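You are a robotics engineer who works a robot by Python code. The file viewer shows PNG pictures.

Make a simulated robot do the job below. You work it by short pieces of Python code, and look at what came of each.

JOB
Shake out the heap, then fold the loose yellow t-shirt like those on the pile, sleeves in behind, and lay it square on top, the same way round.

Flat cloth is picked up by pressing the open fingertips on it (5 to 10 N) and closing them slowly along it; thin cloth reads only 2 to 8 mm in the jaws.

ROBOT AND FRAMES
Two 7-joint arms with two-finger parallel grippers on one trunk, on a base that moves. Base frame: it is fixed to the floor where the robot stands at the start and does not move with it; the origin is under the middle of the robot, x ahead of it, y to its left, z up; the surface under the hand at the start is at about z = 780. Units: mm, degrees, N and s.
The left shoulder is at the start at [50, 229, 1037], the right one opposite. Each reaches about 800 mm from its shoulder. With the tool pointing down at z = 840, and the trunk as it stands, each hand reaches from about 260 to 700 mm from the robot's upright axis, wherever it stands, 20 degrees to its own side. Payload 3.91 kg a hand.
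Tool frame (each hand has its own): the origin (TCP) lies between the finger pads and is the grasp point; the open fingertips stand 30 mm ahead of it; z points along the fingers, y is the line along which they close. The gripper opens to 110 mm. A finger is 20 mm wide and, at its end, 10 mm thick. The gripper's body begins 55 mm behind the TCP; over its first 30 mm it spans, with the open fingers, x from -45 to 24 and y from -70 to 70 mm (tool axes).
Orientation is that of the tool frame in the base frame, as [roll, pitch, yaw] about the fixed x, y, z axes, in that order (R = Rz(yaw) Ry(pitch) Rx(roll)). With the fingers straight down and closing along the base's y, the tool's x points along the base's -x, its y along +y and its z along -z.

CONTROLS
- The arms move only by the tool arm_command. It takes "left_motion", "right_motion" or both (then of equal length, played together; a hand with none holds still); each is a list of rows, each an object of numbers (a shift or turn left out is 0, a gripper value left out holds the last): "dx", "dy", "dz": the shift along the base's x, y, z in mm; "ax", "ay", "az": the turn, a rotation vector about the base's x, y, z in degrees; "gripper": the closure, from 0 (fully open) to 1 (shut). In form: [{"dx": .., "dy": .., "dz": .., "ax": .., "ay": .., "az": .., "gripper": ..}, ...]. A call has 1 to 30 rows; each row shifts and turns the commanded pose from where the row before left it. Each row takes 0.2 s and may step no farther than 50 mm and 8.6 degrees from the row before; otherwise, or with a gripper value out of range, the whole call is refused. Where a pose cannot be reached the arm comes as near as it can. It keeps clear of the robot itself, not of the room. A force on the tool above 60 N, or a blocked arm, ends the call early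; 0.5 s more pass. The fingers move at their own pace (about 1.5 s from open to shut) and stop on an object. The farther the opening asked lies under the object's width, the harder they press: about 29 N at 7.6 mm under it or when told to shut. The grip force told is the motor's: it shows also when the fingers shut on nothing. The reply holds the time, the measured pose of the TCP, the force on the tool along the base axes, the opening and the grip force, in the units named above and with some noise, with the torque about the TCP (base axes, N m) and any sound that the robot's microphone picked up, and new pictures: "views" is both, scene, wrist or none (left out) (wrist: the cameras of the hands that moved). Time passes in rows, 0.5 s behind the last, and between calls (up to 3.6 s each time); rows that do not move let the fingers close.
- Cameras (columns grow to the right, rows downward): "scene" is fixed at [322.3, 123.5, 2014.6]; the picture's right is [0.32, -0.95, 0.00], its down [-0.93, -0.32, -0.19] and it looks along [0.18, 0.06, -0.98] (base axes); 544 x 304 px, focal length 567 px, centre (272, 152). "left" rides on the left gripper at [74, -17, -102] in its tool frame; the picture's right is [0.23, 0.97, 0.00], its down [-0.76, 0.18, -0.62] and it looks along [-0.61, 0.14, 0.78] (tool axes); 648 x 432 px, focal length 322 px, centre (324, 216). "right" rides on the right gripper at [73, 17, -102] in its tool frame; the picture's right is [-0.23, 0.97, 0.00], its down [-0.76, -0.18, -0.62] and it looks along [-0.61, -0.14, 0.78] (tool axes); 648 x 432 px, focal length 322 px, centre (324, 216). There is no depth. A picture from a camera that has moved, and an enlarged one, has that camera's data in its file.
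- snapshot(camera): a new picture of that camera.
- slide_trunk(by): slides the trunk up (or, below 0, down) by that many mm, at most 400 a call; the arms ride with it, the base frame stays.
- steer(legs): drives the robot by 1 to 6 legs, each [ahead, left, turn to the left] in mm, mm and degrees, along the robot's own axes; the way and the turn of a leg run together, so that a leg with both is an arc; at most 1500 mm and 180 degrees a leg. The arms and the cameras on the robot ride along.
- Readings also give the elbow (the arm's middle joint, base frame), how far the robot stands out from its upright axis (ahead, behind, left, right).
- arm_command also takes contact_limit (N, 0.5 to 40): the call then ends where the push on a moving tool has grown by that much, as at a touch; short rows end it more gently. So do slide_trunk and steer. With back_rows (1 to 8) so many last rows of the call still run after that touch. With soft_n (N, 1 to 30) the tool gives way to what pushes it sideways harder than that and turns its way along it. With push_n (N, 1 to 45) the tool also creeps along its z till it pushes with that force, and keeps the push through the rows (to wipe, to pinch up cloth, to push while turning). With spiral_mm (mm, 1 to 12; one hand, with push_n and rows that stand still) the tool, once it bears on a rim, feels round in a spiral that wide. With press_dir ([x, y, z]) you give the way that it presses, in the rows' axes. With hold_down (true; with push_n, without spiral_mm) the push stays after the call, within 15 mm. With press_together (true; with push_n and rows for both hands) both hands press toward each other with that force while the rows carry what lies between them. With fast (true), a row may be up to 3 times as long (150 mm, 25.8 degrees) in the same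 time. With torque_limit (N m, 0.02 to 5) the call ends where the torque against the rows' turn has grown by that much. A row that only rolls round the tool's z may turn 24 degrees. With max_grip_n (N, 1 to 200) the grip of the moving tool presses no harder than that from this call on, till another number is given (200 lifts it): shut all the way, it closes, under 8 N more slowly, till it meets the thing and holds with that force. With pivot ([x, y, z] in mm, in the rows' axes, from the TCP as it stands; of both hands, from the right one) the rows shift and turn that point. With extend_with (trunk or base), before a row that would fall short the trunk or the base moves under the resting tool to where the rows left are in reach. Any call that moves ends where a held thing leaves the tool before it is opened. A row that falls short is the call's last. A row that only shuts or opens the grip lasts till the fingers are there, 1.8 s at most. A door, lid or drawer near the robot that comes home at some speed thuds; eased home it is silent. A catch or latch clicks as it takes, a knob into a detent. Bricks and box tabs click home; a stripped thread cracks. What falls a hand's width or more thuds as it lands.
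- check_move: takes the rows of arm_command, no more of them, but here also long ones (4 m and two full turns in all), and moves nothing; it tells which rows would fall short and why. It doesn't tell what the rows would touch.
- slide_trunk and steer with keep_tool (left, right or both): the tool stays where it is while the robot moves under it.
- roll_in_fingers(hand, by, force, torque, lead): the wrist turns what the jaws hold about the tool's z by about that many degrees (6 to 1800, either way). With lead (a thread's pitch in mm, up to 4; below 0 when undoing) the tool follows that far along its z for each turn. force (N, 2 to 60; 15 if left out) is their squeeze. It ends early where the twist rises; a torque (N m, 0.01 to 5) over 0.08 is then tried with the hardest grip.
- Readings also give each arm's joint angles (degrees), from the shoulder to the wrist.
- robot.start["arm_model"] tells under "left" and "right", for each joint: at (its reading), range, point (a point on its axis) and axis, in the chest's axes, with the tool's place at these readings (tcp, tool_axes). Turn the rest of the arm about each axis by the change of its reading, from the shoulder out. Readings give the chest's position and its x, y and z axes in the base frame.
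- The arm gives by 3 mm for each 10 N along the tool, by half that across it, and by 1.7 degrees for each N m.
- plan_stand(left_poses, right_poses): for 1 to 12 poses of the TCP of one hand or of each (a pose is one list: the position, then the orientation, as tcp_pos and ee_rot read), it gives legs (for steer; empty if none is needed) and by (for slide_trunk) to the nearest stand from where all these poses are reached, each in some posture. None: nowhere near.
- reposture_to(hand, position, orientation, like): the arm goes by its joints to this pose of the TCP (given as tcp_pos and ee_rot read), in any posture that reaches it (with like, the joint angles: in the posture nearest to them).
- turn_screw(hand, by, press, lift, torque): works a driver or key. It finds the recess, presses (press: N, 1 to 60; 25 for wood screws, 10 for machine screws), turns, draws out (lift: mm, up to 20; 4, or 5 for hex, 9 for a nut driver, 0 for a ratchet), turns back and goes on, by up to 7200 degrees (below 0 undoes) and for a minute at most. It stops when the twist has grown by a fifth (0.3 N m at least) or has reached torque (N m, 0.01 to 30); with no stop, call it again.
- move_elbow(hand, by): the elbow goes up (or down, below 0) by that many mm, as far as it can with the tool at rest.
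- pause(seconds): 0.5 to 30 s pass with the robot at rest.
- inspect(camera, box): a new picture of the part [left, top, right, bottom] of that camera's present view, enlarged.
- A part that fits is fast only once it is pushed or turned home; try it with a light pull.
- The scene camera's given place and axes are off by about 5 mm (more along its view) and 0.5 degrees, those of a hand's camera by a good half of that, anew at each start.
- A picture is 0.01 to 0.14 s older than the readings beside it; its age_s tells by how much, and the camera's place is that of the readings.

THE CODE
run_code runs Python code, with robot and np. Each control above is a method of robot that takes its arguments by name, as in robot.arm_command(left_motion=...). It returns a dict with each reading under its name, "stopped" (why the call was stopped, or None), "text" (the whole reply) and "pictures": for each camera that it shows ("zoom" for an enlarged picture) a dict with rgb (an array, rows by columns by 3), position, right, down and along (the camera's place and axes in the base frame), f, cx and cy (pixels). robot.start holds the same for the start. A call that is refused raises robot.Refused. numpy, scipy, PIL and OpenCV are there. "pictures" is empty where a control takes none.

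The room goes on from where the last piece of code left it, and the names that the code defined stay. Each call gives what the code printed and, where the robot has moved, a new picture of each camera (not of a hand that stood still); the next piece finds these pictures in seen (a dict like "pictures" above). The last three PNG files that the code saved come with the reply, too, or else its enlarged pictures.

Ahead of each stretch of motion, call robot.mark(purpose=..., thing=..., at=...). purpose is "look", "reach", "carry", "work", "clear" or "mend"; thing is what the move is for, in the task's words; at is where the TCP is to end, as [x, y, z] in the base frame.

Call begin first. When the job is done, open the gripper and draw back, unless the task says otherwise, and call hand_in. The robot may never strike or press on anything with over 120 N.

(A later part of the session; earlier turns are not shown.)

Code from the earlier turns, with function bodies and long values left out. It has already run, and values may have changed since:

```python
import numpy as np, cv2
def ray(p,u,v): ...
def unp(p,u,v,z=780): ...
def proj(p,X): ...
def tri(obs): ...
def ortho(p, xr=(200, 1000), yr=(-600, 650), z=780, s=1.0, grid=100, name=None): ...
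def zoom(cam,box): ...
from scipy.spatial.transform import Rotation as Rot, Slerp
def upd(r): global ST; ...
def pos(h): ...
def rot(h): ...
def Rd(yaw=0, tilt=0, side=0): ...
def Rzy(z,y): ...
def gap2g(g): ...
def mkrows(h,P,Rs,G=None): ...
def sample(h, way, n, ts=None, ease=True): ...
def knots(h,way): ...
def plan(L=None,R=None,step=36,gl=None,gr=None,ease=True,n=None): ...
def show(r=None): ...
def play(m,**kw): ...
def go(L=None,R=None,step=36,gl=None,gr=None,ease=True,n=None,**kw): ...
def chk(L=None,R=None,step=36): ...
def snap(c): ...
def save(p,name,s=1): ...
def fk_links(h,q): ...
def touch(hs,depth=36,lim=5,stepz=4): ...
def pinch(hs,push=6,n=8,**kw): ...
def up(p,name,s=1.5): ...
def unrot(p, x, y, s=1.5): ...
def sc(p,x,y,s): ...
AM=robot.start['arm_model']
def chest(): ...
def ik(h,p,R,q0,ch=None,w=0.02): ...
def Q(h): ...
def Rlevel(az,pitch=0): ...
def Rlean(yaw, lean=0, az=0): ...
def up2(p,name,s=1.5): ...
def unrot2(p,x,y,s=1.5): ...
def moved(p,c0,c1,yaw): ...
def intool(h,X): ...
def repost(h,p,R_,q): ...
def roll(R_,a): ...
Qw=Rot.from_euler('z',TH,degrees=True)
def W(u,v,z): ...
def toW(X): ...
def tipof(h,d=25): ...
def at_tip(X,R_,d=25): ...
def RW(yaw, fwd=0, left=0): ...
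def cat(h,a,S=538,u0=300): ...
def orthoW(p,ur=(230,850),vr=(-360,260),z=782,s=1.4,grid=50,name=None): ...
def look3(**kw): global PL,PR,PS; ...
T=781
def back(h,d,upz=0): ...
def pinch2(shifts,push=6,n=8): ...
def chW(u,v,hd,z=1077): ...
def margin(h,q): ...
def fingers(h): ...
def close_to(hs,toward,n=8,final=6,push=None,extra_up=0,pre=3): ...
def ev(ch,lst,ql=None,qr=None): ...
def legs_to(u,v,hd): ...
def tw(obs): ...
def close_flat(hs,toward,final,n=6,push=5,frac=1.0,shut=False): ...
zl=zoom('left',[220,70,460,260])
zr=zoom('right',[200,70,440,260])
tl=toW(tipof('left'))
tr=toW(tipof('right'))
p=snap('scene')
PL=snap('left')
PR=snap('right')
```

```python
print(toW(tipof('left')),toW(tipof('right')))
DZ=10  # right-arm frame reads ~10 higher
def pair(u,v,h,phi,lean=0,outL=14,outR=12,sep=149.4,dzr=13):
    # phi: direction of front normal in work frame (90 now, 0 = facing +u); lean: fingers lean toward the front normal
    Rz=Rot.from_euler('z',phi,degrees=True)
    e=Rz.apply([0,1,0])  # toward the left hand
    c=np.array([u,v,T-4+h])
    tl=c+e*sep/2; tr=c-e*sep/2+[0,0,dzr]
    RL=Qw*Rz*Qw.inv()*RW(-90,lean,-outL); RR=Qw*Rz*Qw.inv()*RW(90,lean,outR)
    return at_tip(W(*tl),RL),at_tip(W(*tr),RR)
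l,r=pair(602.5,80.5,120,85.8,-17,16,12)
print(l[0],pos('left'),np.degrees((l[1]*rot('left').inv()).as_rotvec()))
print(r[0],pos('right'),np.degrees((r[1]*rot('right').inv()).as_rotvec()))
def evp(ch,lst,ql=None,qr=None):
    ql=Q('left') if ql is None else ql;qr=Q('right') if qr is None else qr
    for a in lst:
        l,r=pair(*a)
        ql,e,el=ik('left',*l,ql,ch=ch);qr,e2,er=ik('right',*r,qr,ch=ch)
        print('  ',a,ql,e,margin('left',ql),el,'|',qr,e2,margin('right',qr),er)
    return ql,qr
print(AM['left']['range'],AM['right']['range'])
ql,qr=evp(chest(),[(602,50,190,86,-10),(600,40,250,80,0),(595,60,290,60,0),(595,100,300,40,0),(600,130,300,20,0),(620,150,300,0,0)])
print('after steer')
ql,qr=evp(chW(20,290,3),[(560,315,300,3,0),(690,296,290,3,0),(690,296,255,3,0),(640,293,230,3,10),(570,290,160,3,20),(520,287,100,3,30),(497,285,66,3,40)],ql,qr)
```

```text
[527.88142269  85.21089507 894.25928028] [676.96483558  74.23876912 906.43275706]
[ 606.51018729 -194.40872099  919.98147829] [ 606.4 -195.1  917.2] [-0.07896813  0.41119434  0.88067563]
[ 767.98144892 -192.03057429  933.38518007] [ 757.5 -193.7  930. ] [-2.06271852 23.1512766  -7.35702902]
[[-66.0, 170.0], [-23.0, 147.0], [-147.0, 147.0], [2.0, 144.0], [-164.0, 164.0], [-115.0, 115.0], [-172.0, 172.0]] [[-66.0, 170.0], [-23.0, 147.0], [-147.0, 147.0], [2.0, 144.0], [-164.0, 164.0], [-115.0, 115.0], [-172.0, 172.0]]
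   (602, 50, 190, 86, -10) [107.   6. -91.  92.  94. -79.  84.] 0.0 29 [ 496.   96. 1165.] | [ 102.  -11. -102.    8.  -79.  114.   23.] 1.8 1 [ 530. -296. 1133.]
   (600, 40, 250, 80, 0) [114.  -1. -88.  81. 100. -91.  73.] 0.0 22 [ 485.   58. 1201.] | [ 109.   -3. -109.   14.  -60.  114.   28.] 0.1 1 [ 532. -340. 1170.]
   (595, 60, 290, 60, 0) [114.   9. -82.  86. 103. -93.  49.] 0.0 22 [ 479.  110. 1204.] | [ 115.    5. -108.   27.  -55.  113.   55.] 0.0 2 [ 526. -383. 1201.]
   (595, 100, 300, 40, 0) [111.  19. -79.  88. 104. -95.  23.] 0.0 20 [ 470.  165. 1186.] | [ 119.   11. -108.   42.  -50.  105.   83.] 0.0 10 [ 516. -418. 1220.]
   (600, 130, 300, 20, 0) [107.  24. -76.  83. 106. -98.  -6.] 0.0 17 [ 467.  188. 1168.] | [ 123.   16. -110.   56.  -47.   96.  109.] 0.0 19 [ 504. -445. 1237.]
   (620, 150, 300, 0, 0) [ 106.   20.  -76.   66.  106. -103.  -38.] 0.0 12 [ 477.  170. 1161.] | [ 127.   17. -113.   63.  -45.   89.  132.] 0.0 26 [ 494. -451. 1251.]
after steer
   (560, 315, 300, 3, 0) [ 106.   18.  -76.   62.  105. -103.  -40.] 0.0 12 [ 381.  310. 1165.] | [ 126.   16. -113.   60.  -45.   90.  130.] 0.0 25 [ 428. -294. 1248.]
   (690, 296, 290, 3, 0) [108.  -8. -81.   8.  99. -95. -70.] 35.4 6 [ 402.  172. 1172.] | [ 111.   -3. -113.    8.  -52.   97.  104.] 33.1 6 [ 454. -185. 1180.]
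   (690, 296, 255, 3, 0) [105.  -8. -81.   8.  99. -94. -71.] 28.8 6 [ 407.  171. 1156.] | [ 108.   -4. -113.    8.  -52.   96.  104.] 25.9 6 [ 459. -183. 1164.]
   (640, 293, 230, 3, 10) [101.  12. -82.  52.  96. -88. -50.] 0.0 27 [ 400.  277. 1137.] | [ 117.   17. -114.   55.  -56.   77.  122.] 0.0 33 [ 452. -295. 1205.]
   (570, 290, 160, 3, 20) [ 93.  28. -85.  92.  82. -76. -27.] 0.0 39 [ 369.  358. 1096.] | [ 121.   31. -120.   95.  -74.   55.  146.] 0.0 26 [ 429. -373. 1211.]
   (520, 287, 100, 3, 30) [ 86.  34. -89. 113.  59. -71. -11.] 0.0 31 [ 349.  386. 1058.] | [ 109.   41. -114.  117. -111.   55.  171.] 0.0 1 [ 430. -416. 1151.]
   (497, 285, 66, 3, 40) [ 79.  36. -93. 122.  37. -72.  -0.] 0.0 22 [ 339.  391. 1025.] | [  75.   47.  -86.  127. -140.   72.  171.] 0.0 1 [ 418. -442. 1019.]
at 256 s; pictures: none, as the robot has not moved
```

```python
ql0,qr0=evp(chest(),[(602,50,190,86,-10,16,-12),(595,40,250,78,0,16,-10),(585,60,290,60,3,15,-6),(580,100,300,40,8,14,-4),(580,130,300,20,14,13,-2),(600,150,300,0,20,12,0)])
for bu in (-40,0,40):
  for ln in (45,60):
    print('base',bu,'lean',ln)
    evp(chW(bu,290,3),[(bu+510,315,300,3,20,12,0),(690,296,290,3,30,12,0),(690,296,255,3,30,12,0),(570,290,160,3,(30+ln)/2,12,0),(497,285,66,3,ln,12,0),(460,283,95,3,ln,12,0)],ql0,qr0)
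```

```text
(602, 50, 190, 86, -10, 16, -12) [107.   6. -91.  94.  92. -78.  86.] 0.0 29 [ 495.   97. 1168.] | [ 111.   14. -105.   67.  -83.   91.   53.] 0.0 24 [ 533. -429. 1180.]
   (595, 40, 250, 78, 0, 16, -10) [114.   1. -88.  85.  98. -90.  73.] 0.0 24 [ 484.   66. 1202.] | [ 115.   20. -100.   66.  -77.   93.   57.] 0.0 22 [ 520. -463. 1199.]
   (585, 60, 290, 60, 3, 15, -6) [115.   8. -83.  89. 101. -94.  52.] 0.0 21 [ 476.  107. 1211.] | [119.  20. -99.  63. -71.  99.  73.] 0.0 16 [ 512. -462. 1217.]
   (580, 100, 300, 40, 8, 14, -4) [114.  19. -80.  94. 101. -96.  27.] 0.0 19 [ 465.  161. 1201.] | [122.  22. -99.  71. -68.  95.  99.] 0.0 20 [ 503. -473. 1228.]
   (580, 130, 300, 20, 14, 13, -2) [112.  26. -79.  97.  98. -95.   1.] 0.0 20 [ 453.  200. 1185.] | [ 125.   25. -101.   82.  -69.   89.  127.] 0.0 26 [ 490. -488. 1241.]
   (600, 150, 300, 0, 20, 12, 0) [109.  30. -78.  93.  95. -90. -28.] 0.0 25 [ 449.  220. 1167.] | [ 129.   23. -103.   88.  -72.   85.  152.] 0.0 20 [ 482. -480. 1256.]
base -40 lean 45
   (470, 315, 300, 3, 20, 12, 0) [109.  30. -79.  93.  95. -90. -27.] 0.0 25 [ 287.  361. 1169.] | [ 129.   23. -103.   88.  -72.   85.  152.] 0.0 20 [ 355. -337. 1257.]
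   (690, 296, 290, 3, 30, 12, 0) [106.  -9. -83.   8.  90. -74. -75.] 3.2 6 [ 345.  157. 1163.] | [ 109.   -8. -106.    8.  -77.   77.  106.] 2.2 6 [ 389. -168. 1173.]
   (690, 296, 255, 3, 30, 12, 0) [102.  -3. -84.  21.  89. -71. -68.] 0.0 19 [ 351.  191. 1145.] | [ 109.   -0. -108.   24.  -79.   73.  115.] 0.0 22 [ 401. -206. 1171.]
   (570, 290, 160, 3, 37.5, 12, 0) [ 91.  27. -87.  91.  62. -67. -24.] 0.0 48 [ 314.  346. 1084.] | [ 114.   26. -115.   93. -106.   61.  164.] 0.0 8 [ 390. -351. 1185.]
   (497, 285, 66, 3, 45, 12, 0) [ 78.  32. -92. 112.  33. -68.  -4.] 0.0 32 [ 291.  370. 1019.] | [  75.   36.  -87.  115. -147.   82.  171.] 0.0 1 [ 385. -399. 1012.]
   (460, 283, 95, 3, 45, 12, 0) [ 80.  34. -91. 121.  35. -75.  -1.] 0.0 23 [ 288.  377. 1031.] | [  74.   38.  -81.  124. -146.   90.  171.] 0.0 1 [ 381. -405. 1008.]
base -40 lean 60
   (470, 315, 300, 3, 20, 12, 0) [109.  30. -79.  93.  95. -90. -27.] 0.0 25 [ 287.  361. 1169.] | [ 129.   23. -103.   88.  -72.   85.  152.] 0.0 20 [ 355. -337. 1257.]
   (690, 296, 290, 3, 30, 12, 0) [106.  -9. -83.   8.  90. -74. -75.] 3.2 6 [ 345.  157. 1163.] | [ 109.   -8. -106.    8.  -77.   77.  106.] 2.2 6 [ 389. -168. 1173.]
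   (690, 296, 255, 3, 30, 12, 0) [102.  -3. -84.  21.  89. -71. -68.] 0.0 19 [ 351.  191. 1145.] | [ 109.   -0. -108.   24.  -79.   73.  115.] 0.0 22 [ 401. -206. 1171.]
   (570, 290, 160, 3, 45.0, 12, 0) [ 87.  28. -84.  97.  50. -67. -20.] 0.0 47 [ 309.  353. 1062.] | [ 107.   30. -107.   99. -122.   66.  170.] 0.0 2 [ 396. -368. 1150.]
   (497, 285, 66, 3, 60, 12, 0) [ 69.  33. -92. 115.   8. -70.   1.] 0.0 29 [276. 372. 978.] | [  68.   38.  -84.  119. -163.   82.  171.] 16.5 1 [ 372. -407.  981.]
   (460, 283, 95, 3, 60, 12, 0) [ 71.  34. -91. 125.  10. -78.   1.] 0.0 19 [276. 377. 988.] | [  67.   39.  -81.  128. -163.   90.  171.] 13.3 1 [ 368. -412.  980.]
base 0 lean 45
   (510, 315, 300, 3, 20, 12, 0) [109.  30. -79.  93.  95. -90. -27.] 0.0 25 [ 327.  365. 1169.] | [ 129.   23. -103.   88.  -72.   85.  152.] 0.0 20 [ 395. -333. 1257.]
   (690, 296, 290, 3, 30, 12, 0) [105.   8. -84.  45.  87. -76. -55.] 0.0 31 [ 379.  255. 1162.] | [ 116.    9. -107.   46.  -80.   75.  126.] 0.0 32 [ 432. -254. 1209.]
   (690, 296, 255, 3, 30, 12, 0) [102.  10. -85.  50.  85. -73. -52.] 0.0 33 [ 380.  268. 1144.] | [ 114.   11. -108.   51.  -82.   71.  130.] 0.0 34 [ 438. -266. 1197.]
   (570, 290, 160, 3, 37.5, 12, 0) [ 92.  30. -88. 102.  60. -70. -17.] 0.0 42 [ 343.  366. 1088.] | [ 114.   30. -111.  103. -110.   66.  170.] 0.0 2 [ 425. -366. 1182.]
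   (497, 285, 66, 3, 45, 12, 0) [ 79.  34. -95. 120.  31. -72.   1.] 0.0 24 [ 326.  381. 1022.] | [  68.   37.  -81.  123. -151.   89.  171.] 0.0 1 [ 414. -400.  984.]
   (460, 283, 95, 3, 45, 12, 0) [ 81.  35. -93. 129.  33. -80.   4.] 0.0 15 [ 326.  384. 1035.] | [  66.   37.  -75.  131. -150.   99.  171.] 0.0 1 [ 412. -400.  978.]
base 0 lean 60
   (510, 315, 300, 3, 20, 12, 0) [109.  30. -79.  93.  95. -90. -27.] 0.0 25 [ 327.  365. 1169.] | [ 129.   23. -103.   88.  -72.   85.  152.] 0.0 20 [ 395. -333. 1257.]
   (690, 296, 290, 3, 30, 12, 0) [105.   8. -84.  45.  87. -76. -55.] 0.0 31 [ 379.  255. 1162.] | [ 116.    9. -107.   46.  -80.   75.  126.] 0.0 32 [ 432. -254. 1209.]
   (690, 296, 255, 3, 30, 12, 0) [102.  10. -85.  50.  85. -73. -52.] 0.0 33 [ 380.  268. 1144.] | [ 114.   11. -108.   51.  -82.   71.  130.] 0.0 34 [ 438. -266. 1197.]
   (570, 290, 160, 3, 45.0, 12, 0) [ 88.  32. -86. 107.  49. -70. -13.] 0.0 37 [ 339.  372. 1070.] | [ 100.   34.  -98.  109. -127.   75.  171.] 0.0 1 [ 434. -383. 1123.]
   (497, 285, 66, 3, 60, 12, 0) [ 71.  34. -97. 123.   6. -76.   6.] 0.0 21 [315. 381. 986.] | [  65.   39.  -82.  126. -163.   88.  171.] 22.4 1 [ 405. -409.  972.]
   (460, 283, 95, 3, 60, 12, 0) [ 72.  34. -96. 132.   8. -85.   6.] 0.0 12 [317. 382. 994.] | [  64.   39.  -79.  135. -163.   97.  171.] 19.1 1 [ 403. -409.  968.]
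base 40 lean 45
   (550, 315, 300, 3, 20, 12, 0) [109.  30. -79.  93.  95. -90. -27.] 0.0 25 [ 367.  368. 1169.] | [ 129.   23. -103.   88.  -72.   85.  152.] 0.0 20 [ 435. -330. 1257.]
   (690, 296, 290, 3, 30, 12, 0) [106.  16. -84.  63.  85. -77. -45.] 0.0 38 [ 407.  299. 1162.] | [ 120.   16. -108.   63.  -81.   74.  136.] 0.0 36 [ 463. -290. 1225.]
   (690, 296, 255, 3, 30, 12, 0) [103.  18. -85.  67.  83. -74. -42.] 0.0 41 [ 407.  309. 1146.] | [ 118.   17. -110.   67.  -83.   71.  139.] 0.0 33 [ 467. -297. 1214.]
   (570, 290, 160, 3, 37.5, 12, 0) [ 93.  33. -89. 111.  59. -73. -11.] 0.0 33 [ 374.  381. 1093.] | [ 103.   35.  -97.  112. -117.   79.  171.] 0.0 1 [ 470. -383. 1137.]
   (497, 285, 66, 3, 45, 12, 0) [ 79.  35. -98. 128.  28. -77.   7.] 0.0 16 [ 363.  388. 1025.] | [  62.   37.  -77.  131. -156.   97.  171.] 0.0 1 [ 443. -397.  957.]
   (460, 283, 95, 3, 45, 12, 0) [ 82.  34. -96. 136.  32. -85.  10.] 0.0 8 [ 367.  387. 1036.] | [  60.   35.  -71.  138. -154.  108.  171.] 0.0 1 [ 443. -388.  949.]
base 40 lean 60
   (550, 315, 300, 3, 20, 12, 0) [109.  30. -79.  93.  95. -90. -27.] 0.0 25 [ 367.  368. 1169.] | [ 129.   23. -103.   88.  -72.   85.  152.] 0.0 20 [ 435. -330. 1257.]
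   (690, 296, 290, 3, 30, 12, 0) [106.  16. -84.  63.  85. -77. -45.] 0.0 38 [ 407.  299. 1162.] | [ 120.   16. -108.   63.  -81.   74.  136.] 0.0 36 [ 463. -290. 1225.]
   (690, 296, 255, 3, 30, 12, 0) [103.  18. -85.  67.  83. -74. -42.] 0.0 41 [ 407.  309. 1146.] | [ 118.   17. -110.   67.  -83.   71.  139.] 0.0 33 [ 467. -297. 1214.]
   (570, 290, 160, 3, 45.0, 12, 0) [ 90.  34. -88. 116.  48. -74.  -7.] 0.0 28 [ 371.  386. 1077.] | [  91.   36.  -87.  117. -132.   86.  171.] 0.0 1 [ 474. -389. 1084.]
   (497, 285, 66, 3, 60, 12, 0) [  73.   34. -102.  130.    3.  -83.   11.] 0.0 14 [357. 384. 993.] | [  62.   39.  -81.  133. -163.   94.  171.] 28.8 1 [ 439. -407.  961.]
   (460, 283, 95, 3, 60, 12, 0) [  74.   33. -101.  139.    6.  -92.   11.] 0.0 5 [362. 380. 998.] | [  61.   38.  -77.  141. -163.  104.  171.] 25.5 1 [ 440. -401.  955.]
at 256 s; pictures: none, as the robot has not moved
```

```python
def score(ch,lst,ql,qr):
    out=[]
    for a in lst:
        l,r=pair(*a)
        ql,e,el=ik('left',*l,ql,ch=ch);qr,e2,er=ik('right',*r,qr,ch=ch)
        out.append((e,margin('left',ql),e2,margin('right',qr),el,er,ql,qr))
    return out
for bu,bv,hd,z in [(-30,290,3,1077),(-30,340,3,1077),(-30,340,-5,1077),(-30,380,-10,1077),(-30,340,3,1160),(-30,290,3,1160),(-10,290,3,1200),(-30,290,3,1000),(-30,340,10,1077),(-30,290,12,1077)]:
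  for oR in (0,15):
    ln=45
    o=score(chW(bu,bv,hd,z),[(bu+510,315,300,3,20,12,oR),(690,296,285,3,35,12,oR),(570,290,160,3,40,12,oR),(497,285,66,3,ln,12,oR),(465,283,95,3,ln,12,oR)],ql0,qr0)
    print((bu,bv,hd,z,oR),[x[:4] for x in o[1:]],o[3][4],o[3][5],o[3][7])
```

```text
(-30, 290, 3, 1077, 0) [(0.0, 28, 0.0, 30), (0.0, 48, 0.0, 4), (0.0, 30, 0.0, 1), (0.0, 22, 0.0, 1)] [ 301.  373. 1026.] [ 393. -400. 1005.] [  74.   37.  -85.  117. -148.   84.  171.]
(-30, 290, 3, 1077, 15) [(0.0, 28, 0.0, 38), (0.0, 48, 0.0, 16), (0.0, 30, 0.0, 1), (0.0, 22, 0.0, 1)] [ 301.  373. 1026.] [ 372. -446. 1040.] [  81.   47.  -94.  119. -143.   59.  171.]
(-30, 340, 3, 1077, 0) [(0.0, 19, 0.0, 38), (0.0, 43, 0.0, 9), (0.0, 35, 0.0, 1), (0.0, 27, 0.0, 1)] [ 325.  380. 1031.] [ 367. -395. 1031.] [  78.   47.  -90.  121. -146.   77.  171.]
(-30, 340, 3, 1077, 15) [(0.0, 19, 0.0, 45), (0.0, 43, 0.0, 23), (0.0, 35, 0.0, 1), (0.0, 27, 0.0, 1)] [ 325.  380. 1031.] [ 341. -432. 1069.] [  89.   55. -104.  121. -141.   50.  171.]
(-30, 340, -5, 1077, 0) [(0.0, 37, 0.1, 19), (0.0, 44, 0.0, 13), (0.0, 28, 0.0, 1), (0.0, 20, 0.0, 1)] [ 352.  385. 1035.] [ 349. -389. 1049.] [  84.   35.  -97.  113. -143.   71.  171.]
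(-30, 340, -5, 1077, 15) [(0.0, 37, 0.1, 23), (0.0, 44, 0.0, 28), (0.0, 28, 0.0, 6), (0.0, 20, 0.0, 5)] [ 352.  385. 1035.] [ 322. -427. 1061.] [  87.   44. -101.  114. -138.   49.  166.]
(-30, 380, -10, 1077, 0) [(0.0, 40, 6.2, 6), (0.0, 42, 0.0, 22), (0.0, 28, 0.0, 1), (0.0, 21, 0.0, 1)] [ 386.  388. 1042.] [ 314. -370. 1083.] [  92.   34. -106.  111. -139.   61.  171.]
(-30, 380, -10, 1077, 15) [(0.0, 40, 7.2, 6), (0.0, 42, 0.0, 38), (0.0, 28, 0.0, 18), (0.0, 21, 0.0, 16)] [ 386.  388. 1042.] [ 281. -408. 1050.] [  84.   43.  -97.  109. -132.   45.  154.]
(-30, 340, 3, 1160, 0) [(0.0, 25, 0.0, 36), (0.0, 43, 0.0, 2), (0.0, 41, 0.0, 1), (0.0, 33, 0.0, 1)] [ 313.  372. 1056.] [ 352. -389. 1053.] [  63.   45.  -87.  115. -160.   72.  171.]
(-30, 340, 3, 1160, 15) [(0.0, 25, 0.0, 44), (0.0, 43, 0.0, 18), (0.0, 41, 0.0, 1), (0.0, 33, 0.0, 1)] [ 313.  372. 1056.] [ 335. -425. 1087.] [  69.   53.  -96.  115. -155.   47.  171.]
(-30, 290, 3, 1160, 0) [(0.0, 33, 0.0, 34), (0.0, 49, 0.0, 1), (0.0, 37, 0.0, 1), (0.0, 28, 0.0, 1)] [ 289.  364. 1052.] [ 373. -396. 1032.] [  61.   35.  -85.  111. -161.   78.  171.]
(-30, 290, 3, 1160, 15) [(0.0, 33, 0.0, 42), (0.0, 49, 0.0, 11), (0.0, 37, 0.0, 1), (0.0, 28, 0.0, 1)] [ 289.  364. 1052.] [ 359. -440. 1061.] [  65.   45.  -90.  113. -157.   54.  171.]
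(-10, 290, 3, 1200, 0) [(0.0, 38, 0.0, 30), (0.0, 46, 0.0, 1), (0.0, 38, 8.9, 1), (0.0, 28, 8.6, 1)] [ 298.  364. 1068.] [ 381. -395. 1052.] [  56.   35.  -85.  110. -163.   76.  171.]
(-10, 290, 3, 1200, 15) [(0.0, 38, 0.0, 41), (0.0, 46, 0.0, 5), (0.0, 38, 1.6, 1), (0.0, 28, 1.5, 1)] [ 298.  364. 1068.] [ 342. -438. 1039.] [  46.   44.  -76.  112. -163.   56.  163.]
(-30, 290, 3, 1000, 0) [(1.3, 7, 1.4, 6), (0.0, 44, 0.1, 10), (0.0, 28, 0.0, 1), (0.0, 21, 0.0, 1)] [304. 376. 998.] [ 402. -400.  991.] [  88.   37.  -86.  119. -135.   86.  171.]
(-30, 290, 3, 1000, 15) [(1.3, 7, 0.1, 21), (0.0, 44, 0.0, 22), (0.0, 28, 0.0, 1), (0.0, 21, 0.0, 1)] [304. 376. 998.] [ 372. -447. 1035.] [ 100.   47. -101.  121. -129.   59.  171.]
(-30, 340, 10, 1077, 0) [(10.9, 2, 0.0, 36), (0.0, 33, 0.0, 6), (0.0, 38, 0.0, 1), (0.0, 33, 0.0, 1)] [ 301.  372. 1034.] [ 380. -398. 1019.] [  71.   56.  -83.  127. -148.   80.  171.]
(-30, 340, 10, 1077, 15) [(10.9, 2, 0.0, 44), (0.0, 33, 0.0, 20), (0.0, 38, 0.0, 1), (0.0, 33, 0.0, 1)] [ 301.  372. 1034.] [ 350. -436. 1065.] [  87.   67. -102.  127. -144.   52.  171.]
(-30, 290, 12, 1077, 0) [(8.4, 4, 0.0, 36), (0.0, 38, 0.0, 1), (0.0, 39, 0.0, 1), (0.0, 30, 0.0, 1)] [ 271.  361. 1019.] [ 412. -401.  987.] [  65.   48.  -76.  125. -151.   89.  171.]
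(-30, 290, 12, 1077, 15) [(8.4, 4, 0.0, 42), (0.0, 38, 0.0, 12), (0.0, 39, 0.0, 1), (0.0, 30, 0.0, 1)] [ 271.  361. 1019.] [ 387. -451. 1025.] [  72.   60.  -85.  127. -146.   63.  171.]
at 256 s; pictures: none, as the robot has not moved
```

```python
def gop(lst,check=False,**kw):
    Ls=[];Rs=[]
    for a in lst:
        l,r=pair(*a);Ls.append(l);Rs.append(r)
    return chk(L=Ls,R=Rs) if check else go(L=Ls,R=Rs,**kw)
path1=[(603,66,180,85.8,-10,16,-12),(605,58,245,82,-2,16,-11),(615,65,285,68,6,15,-8)]
path2=[(660,100,300,42,18,14,-2),(730,145,300,22,28,13,4),(795,175,300,11.5,35,12,8)]
evp(chest(),path1+path2)
gop(path1+path2,check=True)
robot.mark(purpose='carry',thing='folded yellow t-shirt',at=[float(x) for x in pair(*path1[-1])[0][0]])
gop(path1,step=26,gl=1.0,gr=1.0);show()
```

```text
(603, 66, 180, 85.8, -10, 16, -12) [107.   9. -92.  97.  91. -77.  86.] 0.0 32 [ 493.  113. 1163.] | [ 110.   12. -105.   65.  -83.   90.   54.] 0.0 25 [ 536. -416. 1175.]
   (605, 58, 245, 82, -2, 16, -11) [113.   4. -89.  87.  98. -88.  76.] 0.0 27 [ 485.   81. 1199.] | [ 114.   15. -100.   61.  -78.   93.   53.] 0.0 22 [ 526. -435. 1197.]
   (615, 65, 285, 68, 6, 15, -8) [117.   4. -87.  81. 100. -95.  55.] 0.0 20 [ 476.   83. 1216.] | [116.  16. -97.  55. -74.  95.  62.] 0.0 20 [ 521. -441. 1206.]
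   (660, 100, 300, 42, 18, 14, -2) [117.  12. -89.  80.  93. -93.  18.] 0.0 22 [ 470.  124. 1215.] | [116.  17. -96.  52. -72.  88.  85.] 0.0 27 [ 521. -446. 1204.]
   (730, 145, 300, 22, 28, 13, 4) [114.  18. -92.  73.  86. -82. -16.] 0.0 33 [ 469.  157. 1195.] | [114.  13. -97.  46. -74.  77. 102.] 0.0 36 [ 528. -422. 1196.]
   (795, 175, 300, 11.5, 35, 12, 8) [110.  17. -92.  58.  84. -72. -39.] 0.0 40 [ 479.  152. 1177.] | [111.   2. -97.  29. -76.  69. 104.] 0.0 25 [ 532. -366. 1183.]
every row is in reach
| left joints allow a turn about the tool's z of: [220.0, -120.0] right joints allow a turn about the tool's z of: [110.0, -230.0]
L p[623.2, -193.6, 1085.4] r[173.7, 15.1, 161.4] F[0.7, -0.5, -0.2] gap 6.7 gf 19.2 el[475.0, 82.9, 1219.9] q[117.2, 4.0, -87.8, 81.7, 100.4, -94.2, 55.4]
R p[769.0, -238.1, 1098.9] r[-174.0, -8.0, -17.6] F[-1.2, 0.3, -0.5] gap 6.4 gf 16.3 el[521.9, -442.1, 1205.1] q[115.5, 16.2, -96.7, 55.3, -74.3, 95.3, 61.9]
t 257.9 stop None chest [171.5, -176.2, 1076.7] out [660.0, 300.0, 300.0, 360.0]
at 258 s; pictures: scene, right, left
```

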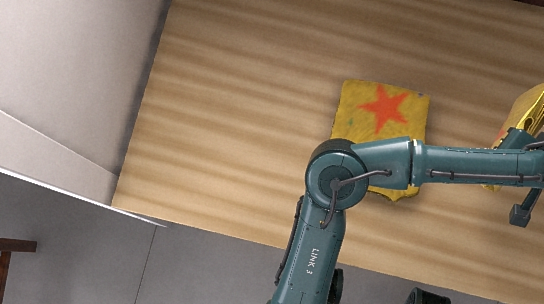

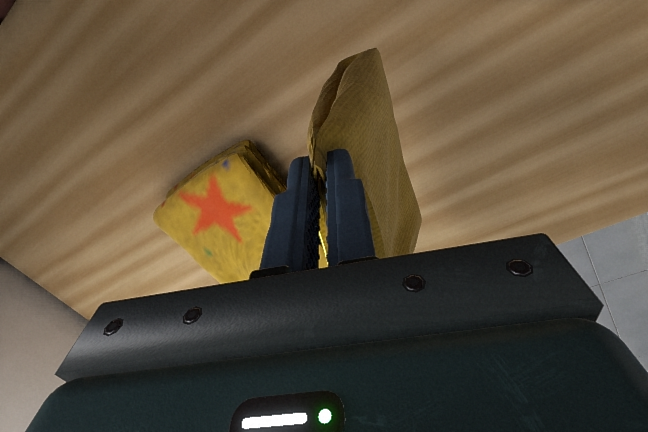

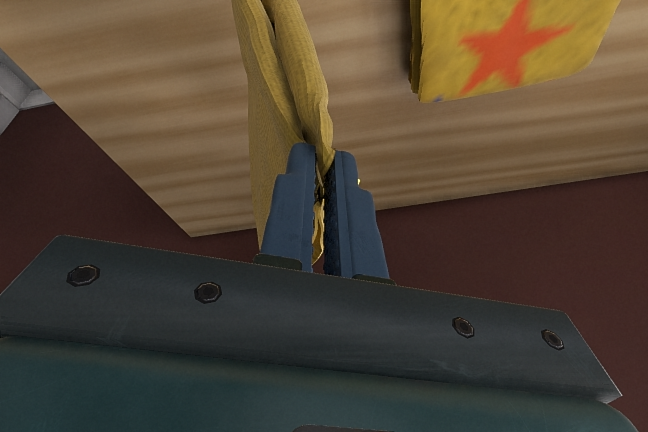

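```python
robot.mark(purpose='carry',thing='folded yellow t-shirt',at=[float(x) for x in pair(*path2[-1])[0][0]])
gop(path2,step=26,gl=1.0,gr=1.0);show()
print(legs_to(-20,370,-8))
```

```text
| left joints allow a turn about the tool's z of: [130.0, -210.0] right joints allow a turn about the tool's z of: [70.0, -270.0]
L p[835.9, -16.4, 1096.7] r[144.6, 9.5, 99.5] F[0.4, 0.1, -0.2] gap 6.3 gf 17.7 el[479.9, 150.9, 1175.0] q[108.8, 16.5, -90.6, 57.4, 82.8, -73.0, -39.6]
R p[880.4, -167.9, 1109.6] r[-144.6, 6.2, -68.9] F[-0.7, 0.3, -0.8] gap 6.3 gf 15.9 el[533.1, -368.0, 1182.0] q[110.0, 2.7, -95.5, 30.3, -78.3, 69.1, 104.8]
t 261.5 stop None chest [171.5, -175.9, 1077.3] out [740.0, 300.0, 360.0, 300.0]
[[-124.73112796862343, 212.35942666006002, -8.198059983340752]]
at 262 s; pictures: scene, right, left
```

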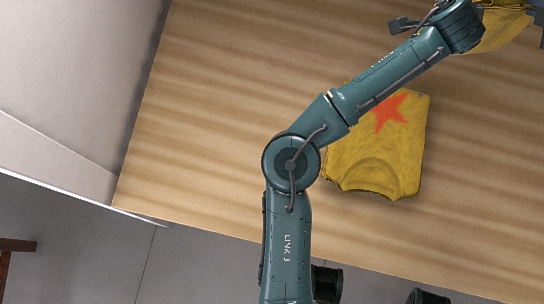

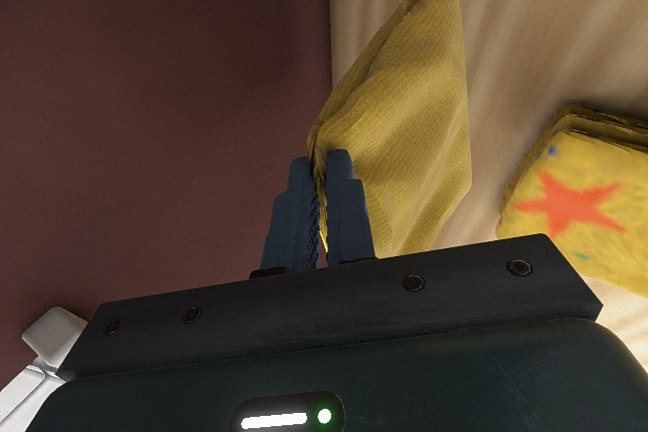

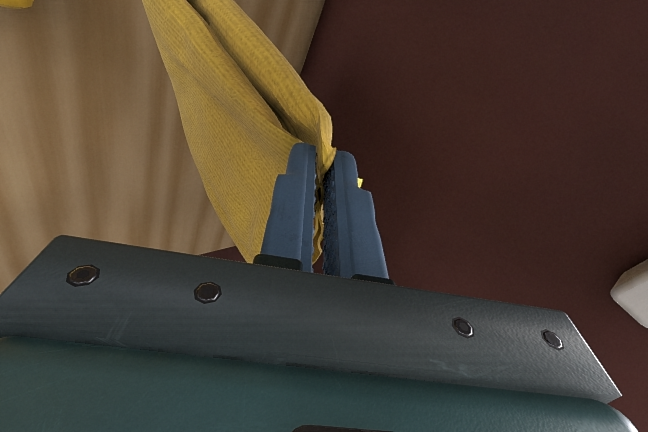

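```python
PILE0=zoom('scene',[300,60,460,220]);orthoW(PILE0,ur=(400,760),vr=(130,440),z=T+54,s=3,name='a.png')
robot.mark(purpose='carry',thing='folded yellow t-shirt',at=[float(x) for x in pair(690,297,300,3.5,35,12,8)[0][0]])
r=upd(robot.steer(legs=legs_to(-20,370,-8)));print(r['text'][:1500]);show()
print(toW(tipof('left')),toW(tipof('right')))
```

```text
time: 266.2
left_tcp_pos: [722.3, 98.7, 1096.6]
left_ee_rot: [144.6, 9.6, 91.5]
left_contact_force: [0.3, 0.0, -0.2]
left_ft_torque: [-0.08, 0.05, -0.03]
left_finger_gap: 6.3
left_grip_force: 17.2
left_joint angles: [108.8, 16.5, -90.7, 57.6, 82.7, -73.0, -39.4]
left_elbow: [394.0, 315.0, 1174.8]
right_tcp_pos: [745.3, -58.2, 1110.4]
right_ee_rot: [-144.6, 6.6, -76.9]
right_contact_force: [-0.3, 0.2, -1.0]
right_ft_torque: [0.0, -0.05, 0.05]
right_finger_gap: 6.3
right_grip_force: 15.6
right_joint angles: [109.9, 2.5, -95.3, 29.8, -78.0, 69.2, 104.3]
right_elbow: [372.9, -205.8, 1181.9]
trunk travel left (down, up): [-297.0, 206.0]
robot x, y, heading: [44.1, 33.4, -3.0]
stands out: [740.0, 300.0, 360.0, 300.0]
chest position: [42.0, 34.7, 1077.4]
chest axes: [[0.9987, -0.0514, 0.0], [0.0514, 0.9987, -0.0001], [0.0, 0.0001, 1.0]]
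L p[722.3, 98.7, 1096.6] r[144.6, 9.6, 91.5] F[0.3, 0.0, -0.2] gap 6.3 gf 17.2 el[394.0, 315.0, 1174.8] q[108.8, 16.5, -90.7, 57.6, 82.7, -73.0, -39.4]
R p[745.3, -58.2, 1110.4] r[-144.6, 6.6, -76.9] F[-0.3, 0.2, -1.0] gap 6.3 gf 15.6 el[372.9, -205.8, 1181.9] q[109.9, 2.5, -95.3, 29.8, -78.0, 69.2, 104.3]
t 266.2 stop None chest [42.0, 34.7, 1077.4] out [740.0, 300.0, 360.0, 300.0]
[ 676.7856155   371.10823977 1076.50718059] [ 685.7833414   221.43630425 1090.15685618]
at 266 s; pictures: scene, right, left, a.png
```

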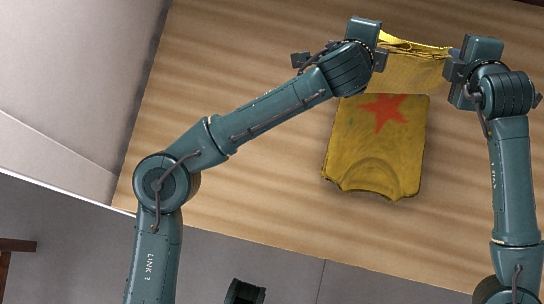

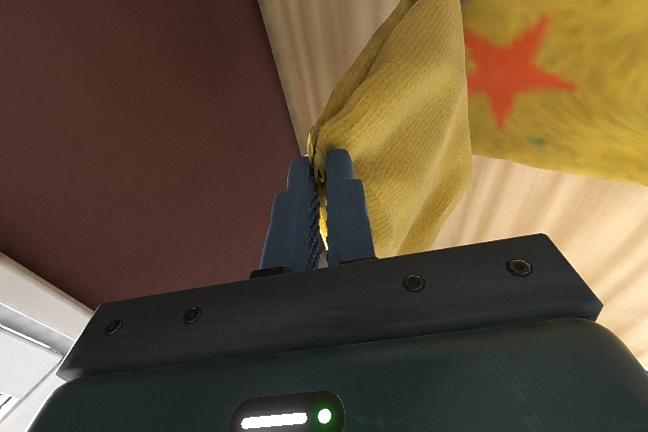

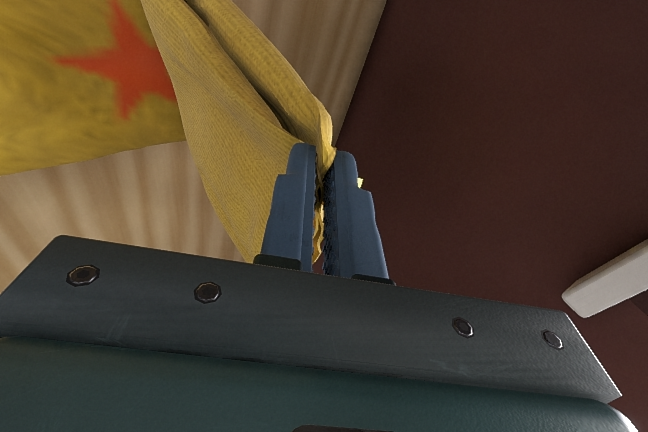

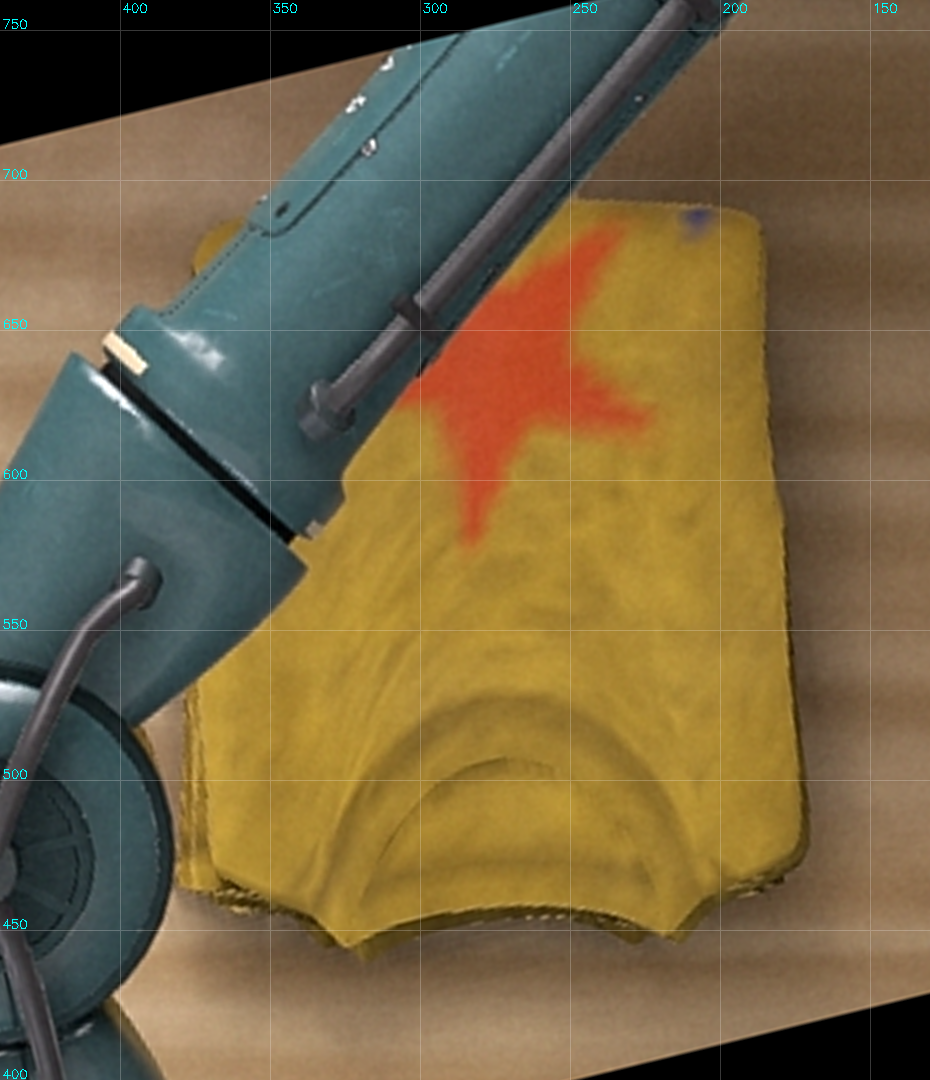

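```python
PS=zoom('scene',[290,0,500,210]);print(PS['rgb'].shape);save(PS,'a.png',1000/PS['rgb'].shape[1])
PL=snap('left');PR=snap('right')
orthoW(PL,ur=(400,800),vr=(100,480),z=T+50,s=2.4,name='b.png');orthoW(PR,ur=(400,800),vr=(100,480),z=T+62,s=2.4,name='c.png')
```

```text
(304, 544, 3)
at 267 s; pictures: a.png, b.png, c.png
```

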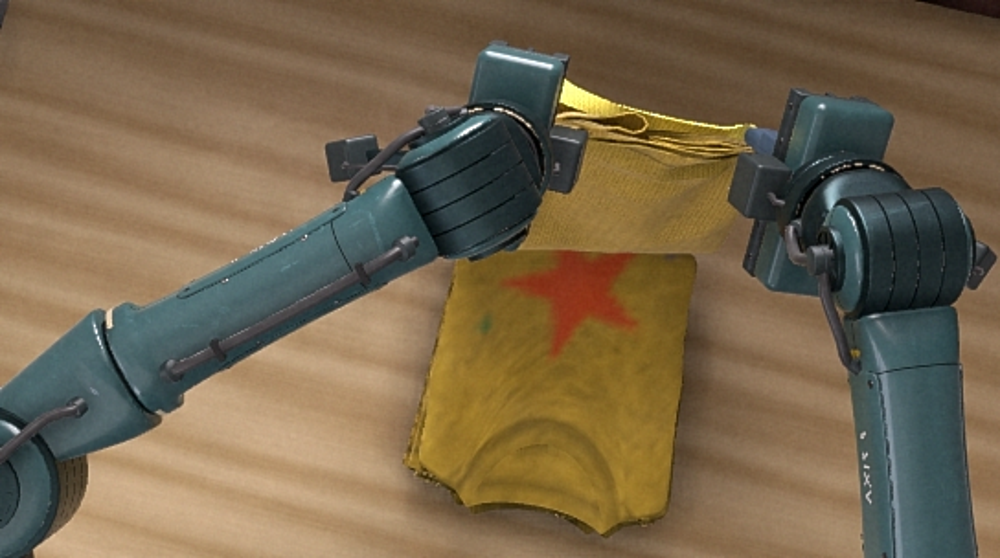

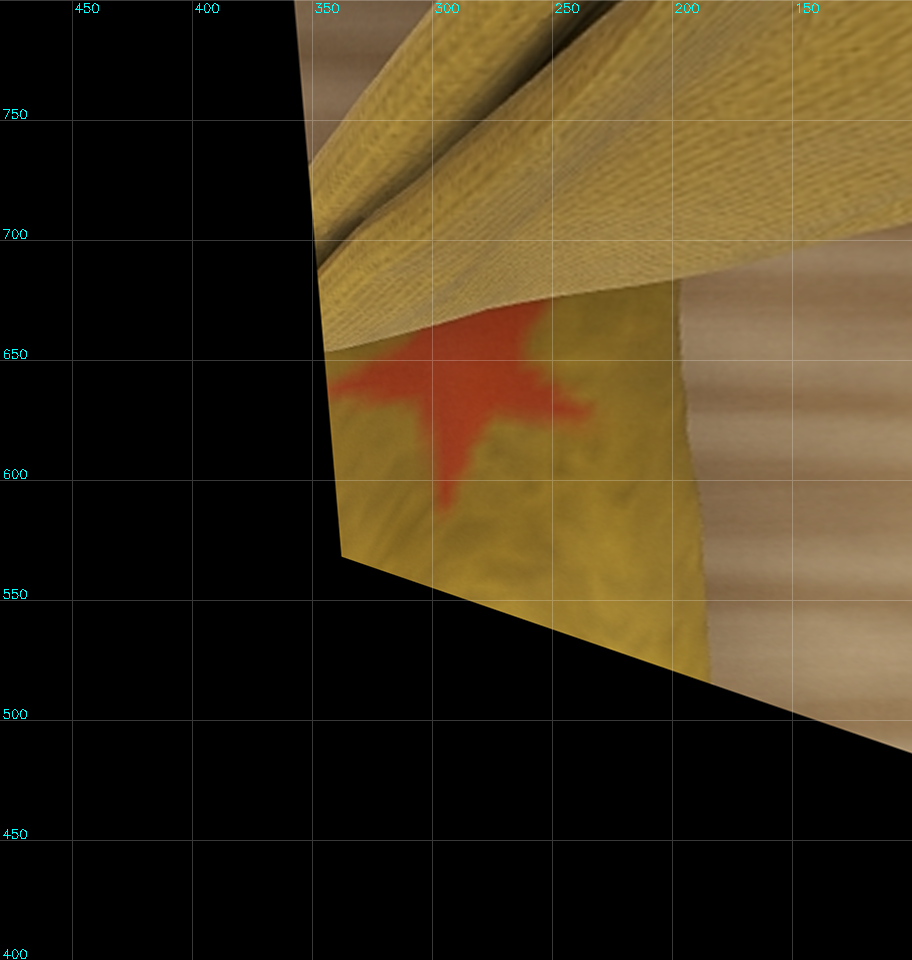

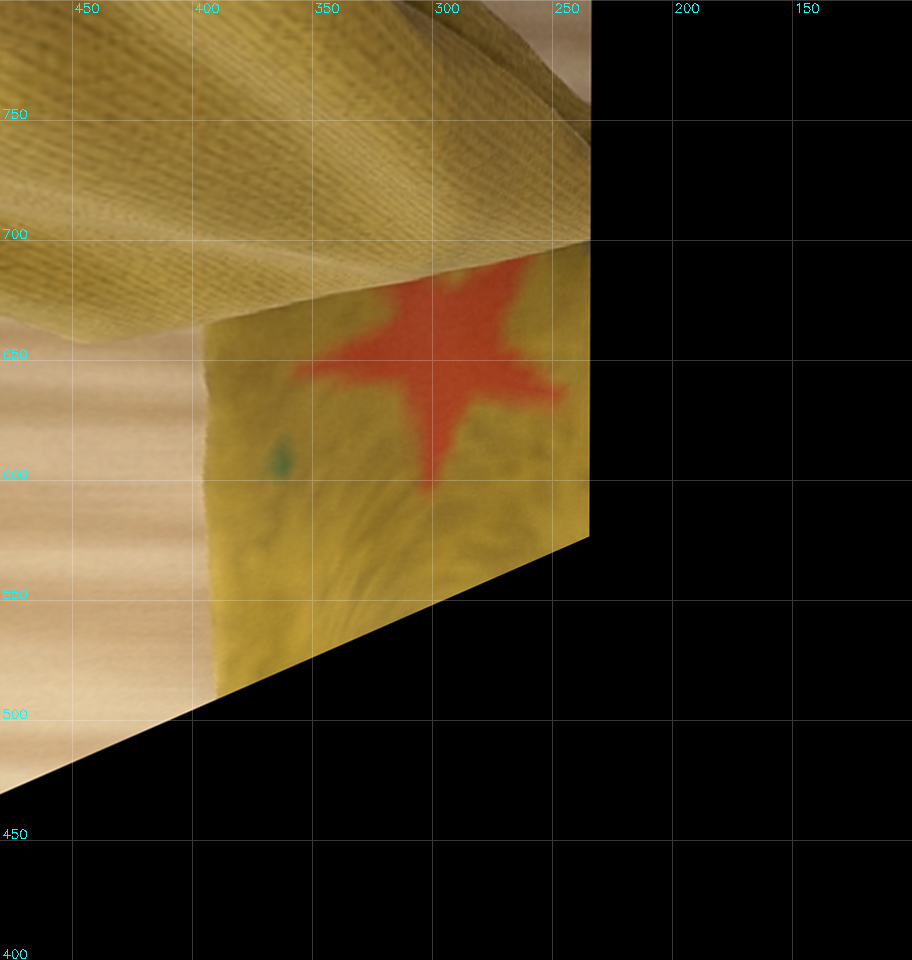

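```python
for h,p in (('left',PL),('right',PR)): print(h,toW(p['position'])-[0,0,T])
# bottom corners at assumed heights
for hh in (85,100):
    print(hh,'Rcam corner',toW(unp(PR,471,189,T+6+hh))[:2].round(),'Lcam',[toW(unp(PL,x,y,T-4+hh))[:2].round() for x,y in ((140,0),(185,135),(205,195))],'scene',[toW(unp(PS,x*.544,y*.544,T+hh))[:2].round()+[13,15] for x,y in ((520,250),(728,250))])
for oR in (-8,0):
  for ln in (38,45):
    print('oR',oR,'lean',ln)
    evp(chest(),[(705,296,280,-2,38,14,oR),(705,296,255,-2,38,14,oR),(640,294,225,1,38,14,oR),(570,290,160,3,ln,14,oR),(497,283,72,3.3,ln,14,oR),(465,281,100,3.3,ln,14,oR)])
save(PL,'b.png',1.5);save(PR,'c.png',1.5)
```

```text
left [594.69752512 463.93410482 374.9       ]
right [610.68026457 126.85844263 393.4       ]
85 Rcam corner [656. 423.] Lcam [array([650., 357.]), array([677., 230.]), array([698., 129.])] scene [array([662., 345.]), array([701., 186.])]
100 Rcam corner [654. 408.] Lcam [array([648., 362.]), array([673., 242.]), array([693., 146.])] scene [array([657., 347.]), array([696., 189.])]
oR -8 lean 38
   (705, 296, 280, -2, 38, 14, -8) [105.  17. -89.  53.  83. -65. -50.] 0.0 40 [ 400.  316. 1154.] | [ 109.  -10. -106.   18.  -89.   70.  117.] 0.0 13 [ 371. -136. 1169.]
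   (705, 296, 255, -2, 38, 14, -8) [102.  18. -90.  55.  82. -63. -48.] 0.0 41 [ 401.  322. 1142.] | [ 108.   -7. -107.   27.  -90.   68.  122.] 0.0 16 [ 376. -157. 1165.]
   (640, 294, 225, 1, 38, 14, -8) [102.  27. -93.  81.  73. -65. -26.] 0.0 50 [ 388.  369. 1138.] | [ 113.   11. -110.   65.  -97.   65.  142.] 0.0 30 [ 364. -250. 1193.]
   (570, 290, 160, 3, 38, 14, -8) [ 98.  32. -96. 102.  60. -68.  -6.] 0.0 42 [ 383.  393. 1114.] | [ 113.   20. -114.   91. -108.   63.  159.] 0.0 13 [ 352. -301. 1185.]
   (497, 283, 72, 3.3, 38, 14, -8) [  89.   32. -101.  115.   43.  -72.   11.] 0.0 29 [ 385.  393. 1067.] | [  97.   30. -107.  109. -129.   73.  171.] 0.0 1 [ 350. -347. 1104.]
   (465, 281, 100, 3.3, 38, 14, -8) [ 92.  32. -99. 122.  46. -77.  14.] 0.0 22 [ 385.  392. 1082.] | [  97.   33. -101.  117. -128.   80.  171.] 0.0 1 [ 340. -364. 1104.]
oR -8 lean 45
   (705, 296, 280, -2, 38, 14, -8) [105.  17. -89.  53.  83. -65. -50.] 0.0 40 [ 400.  316. 1154.] | [ 109.  -10. -106.   18.  -89.   70.  117.] 0.0 13 [ 371. -136. 1169.]
   (705, 296, 255, -2, 38, 14, -8) [102.  18. -90.  55.  82. -63. -48.] 0.0 41 [ 401.  322. 1142.] | [ 108.   -7. -107.   27.  -90.   68.  122.] 0.0 16 [ 376. -157. 1165.]
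   (640, 294, 225, 1, 38, 14, -8) [102.  27. -93.  81.  73. -65. -26.] 0.0 50 [ 388.  369. 1138.] | [ 113.   11. -110.   65.  -97.   65.  142.] 0.0 30 [ 364. -250. 1193.]
   (570, 290, 160, 3, 45, 14, -8) [ 96.  32. -96. 106.  49. -69.  -1.] 0.0 38 [ 382.  396. 1104.] | [ 111.   23. -113.   96. -119.   63.  168.] 0.0 4 [ 351. -313. 1176.]
   (497, 283, 72, 3.3, 45, 14, -8) [  86.   31. -102.  118.   33.  -75.   14.] 0.0 26 [ 385.  391. 1054.] | [  86.   33.  -98.  113. -143.   78.  171.] 0.0 1 [ 343. -360. 1055.]
   (465, 281, 100, 3.3, 45, 14, -8) [  89.   31. -100.  125.   36.  -82.   17.] 0.0 19 [ 387.  389. 1068.] | [  86.   35.  -93.  121. -141.   85.  171.] 0.0 1 [ 335. -373. 1059.]
oR 0 lean 38
   (705, 296, 280, -2, 38, 14, 0) [105.  17. -89.  53.  83. -65. -50.] 0.0 40 [ 400.  316. 1154.] | [ 109.   -3. -102.   28.  -85.   66.  116.] 0.0 20 [ 374. -176. 1175.]
   (705, 296, 255, -2, 38, 14, 0) [102.  18. -90.  55.  82. -63. -48.] 0.0 41 [ 401.  322. 1142.] | [ 108.   -0. -104.   33.  -87.   64.  120.] 0.0 23 [ 377. -191. 1168.]
   (640, 294, 225, 1, 38, 14, 0) [102.  27. -93.  81.  73. -65. -26.] 0.0 50 [ 388.  369. 1138.] | [ 112.   15. -107.   68.  -94.   60.  137.] 0.0 35 [ 361. -275. 1185.]
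   (570, 290, 160, 3, 38, 14, 0) [ 98.  32. -96. 102.  60. -68.  -6.] 0.0 42 [ 383.  393. 1114.] | [ 111.   26. -111.   92. -106.   57.  154.] 0.0 18 [ 345. -328. 1173.]
   (497, 283, 72, 3.3, 38, 14, 0) [  89.   32. -101.  115.   43.  -72.   11.] 0.0 29 [ 385.  393. 1067.] | [ 103.   33. -114.  111. -126.   58.  171.] 0.0 1 [ 337. -363. 1131.]
   (465, 281, 100, 3.3, 38, 14, 0) [ 92.  32. -99. 122.  46. -77.  14.] 0.0 22 [ 385.  392. 1082.] | [ 104.   37. -110.  119. -124.   64.  171.] 0.0 1 [ 323. -382. 1135.]
oR 0 lean 45
   (705, 296, 280, -2, 38, 14, 0) [105.  17. -89.  53.  83. -65. -50.] 0.0 40 [ 400.  316. 1154.] | [ 109.   -3. -102.   28.  -85.   66.  116.] 0.0 20 [ 374. -176. 1175.]
   (705, 296, 255, -2, 38, 14, 0) [102.  18. -90.  55.  82. -63. -48.] 0.0 41 [ 401.  322. 1142.] | [ 108.   -0. -104.   33.  -87.   64.  120.] 0.0 23 [ 377. -191. 1168.]
   (640, 294, 225, 1, 38, 14, 0) [102.  27. -93.  81.  73. -65. -26.] 0.0 50 [ 388.  369. 1138.] | [ 112.   15. -107.   68.  -94.   60.  137.] 0.0 35 [ 361. -275. 1185.]
   (570, 290, 160, 3, 45, 14, 0) [ 96.  32. -96. 106.  49. -69.  -1.] 0.0 38 [ 382.  396. 1104.] | [ 108.   28. -109.   98. -119.   56.  162.] 0.0 10 [ 343. -341. 1160.]
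   (497, 283, 72, 3.3, 45, 14, 0) [  86.   31. -102.  118.   33.  -75.   14.] 0.0 26 [ 385.  391. 1054.] | [  91.   37. -103.  115. -140.   65.  171.] 0.0 1 [ 330. -382. 1076.]
   (465, 281, 100, 3.3, 45, 14, 0) [  89.   31. -100.  125.   36.  -82.   17.] 0.0 19 [ 387.  389. 1068.] | [  92.   41.  -99.  123. -138.   71.  171.] 0.0 1 [ 318. -397. 1082.]
at 267 s; pictures: b.png, c.png
```

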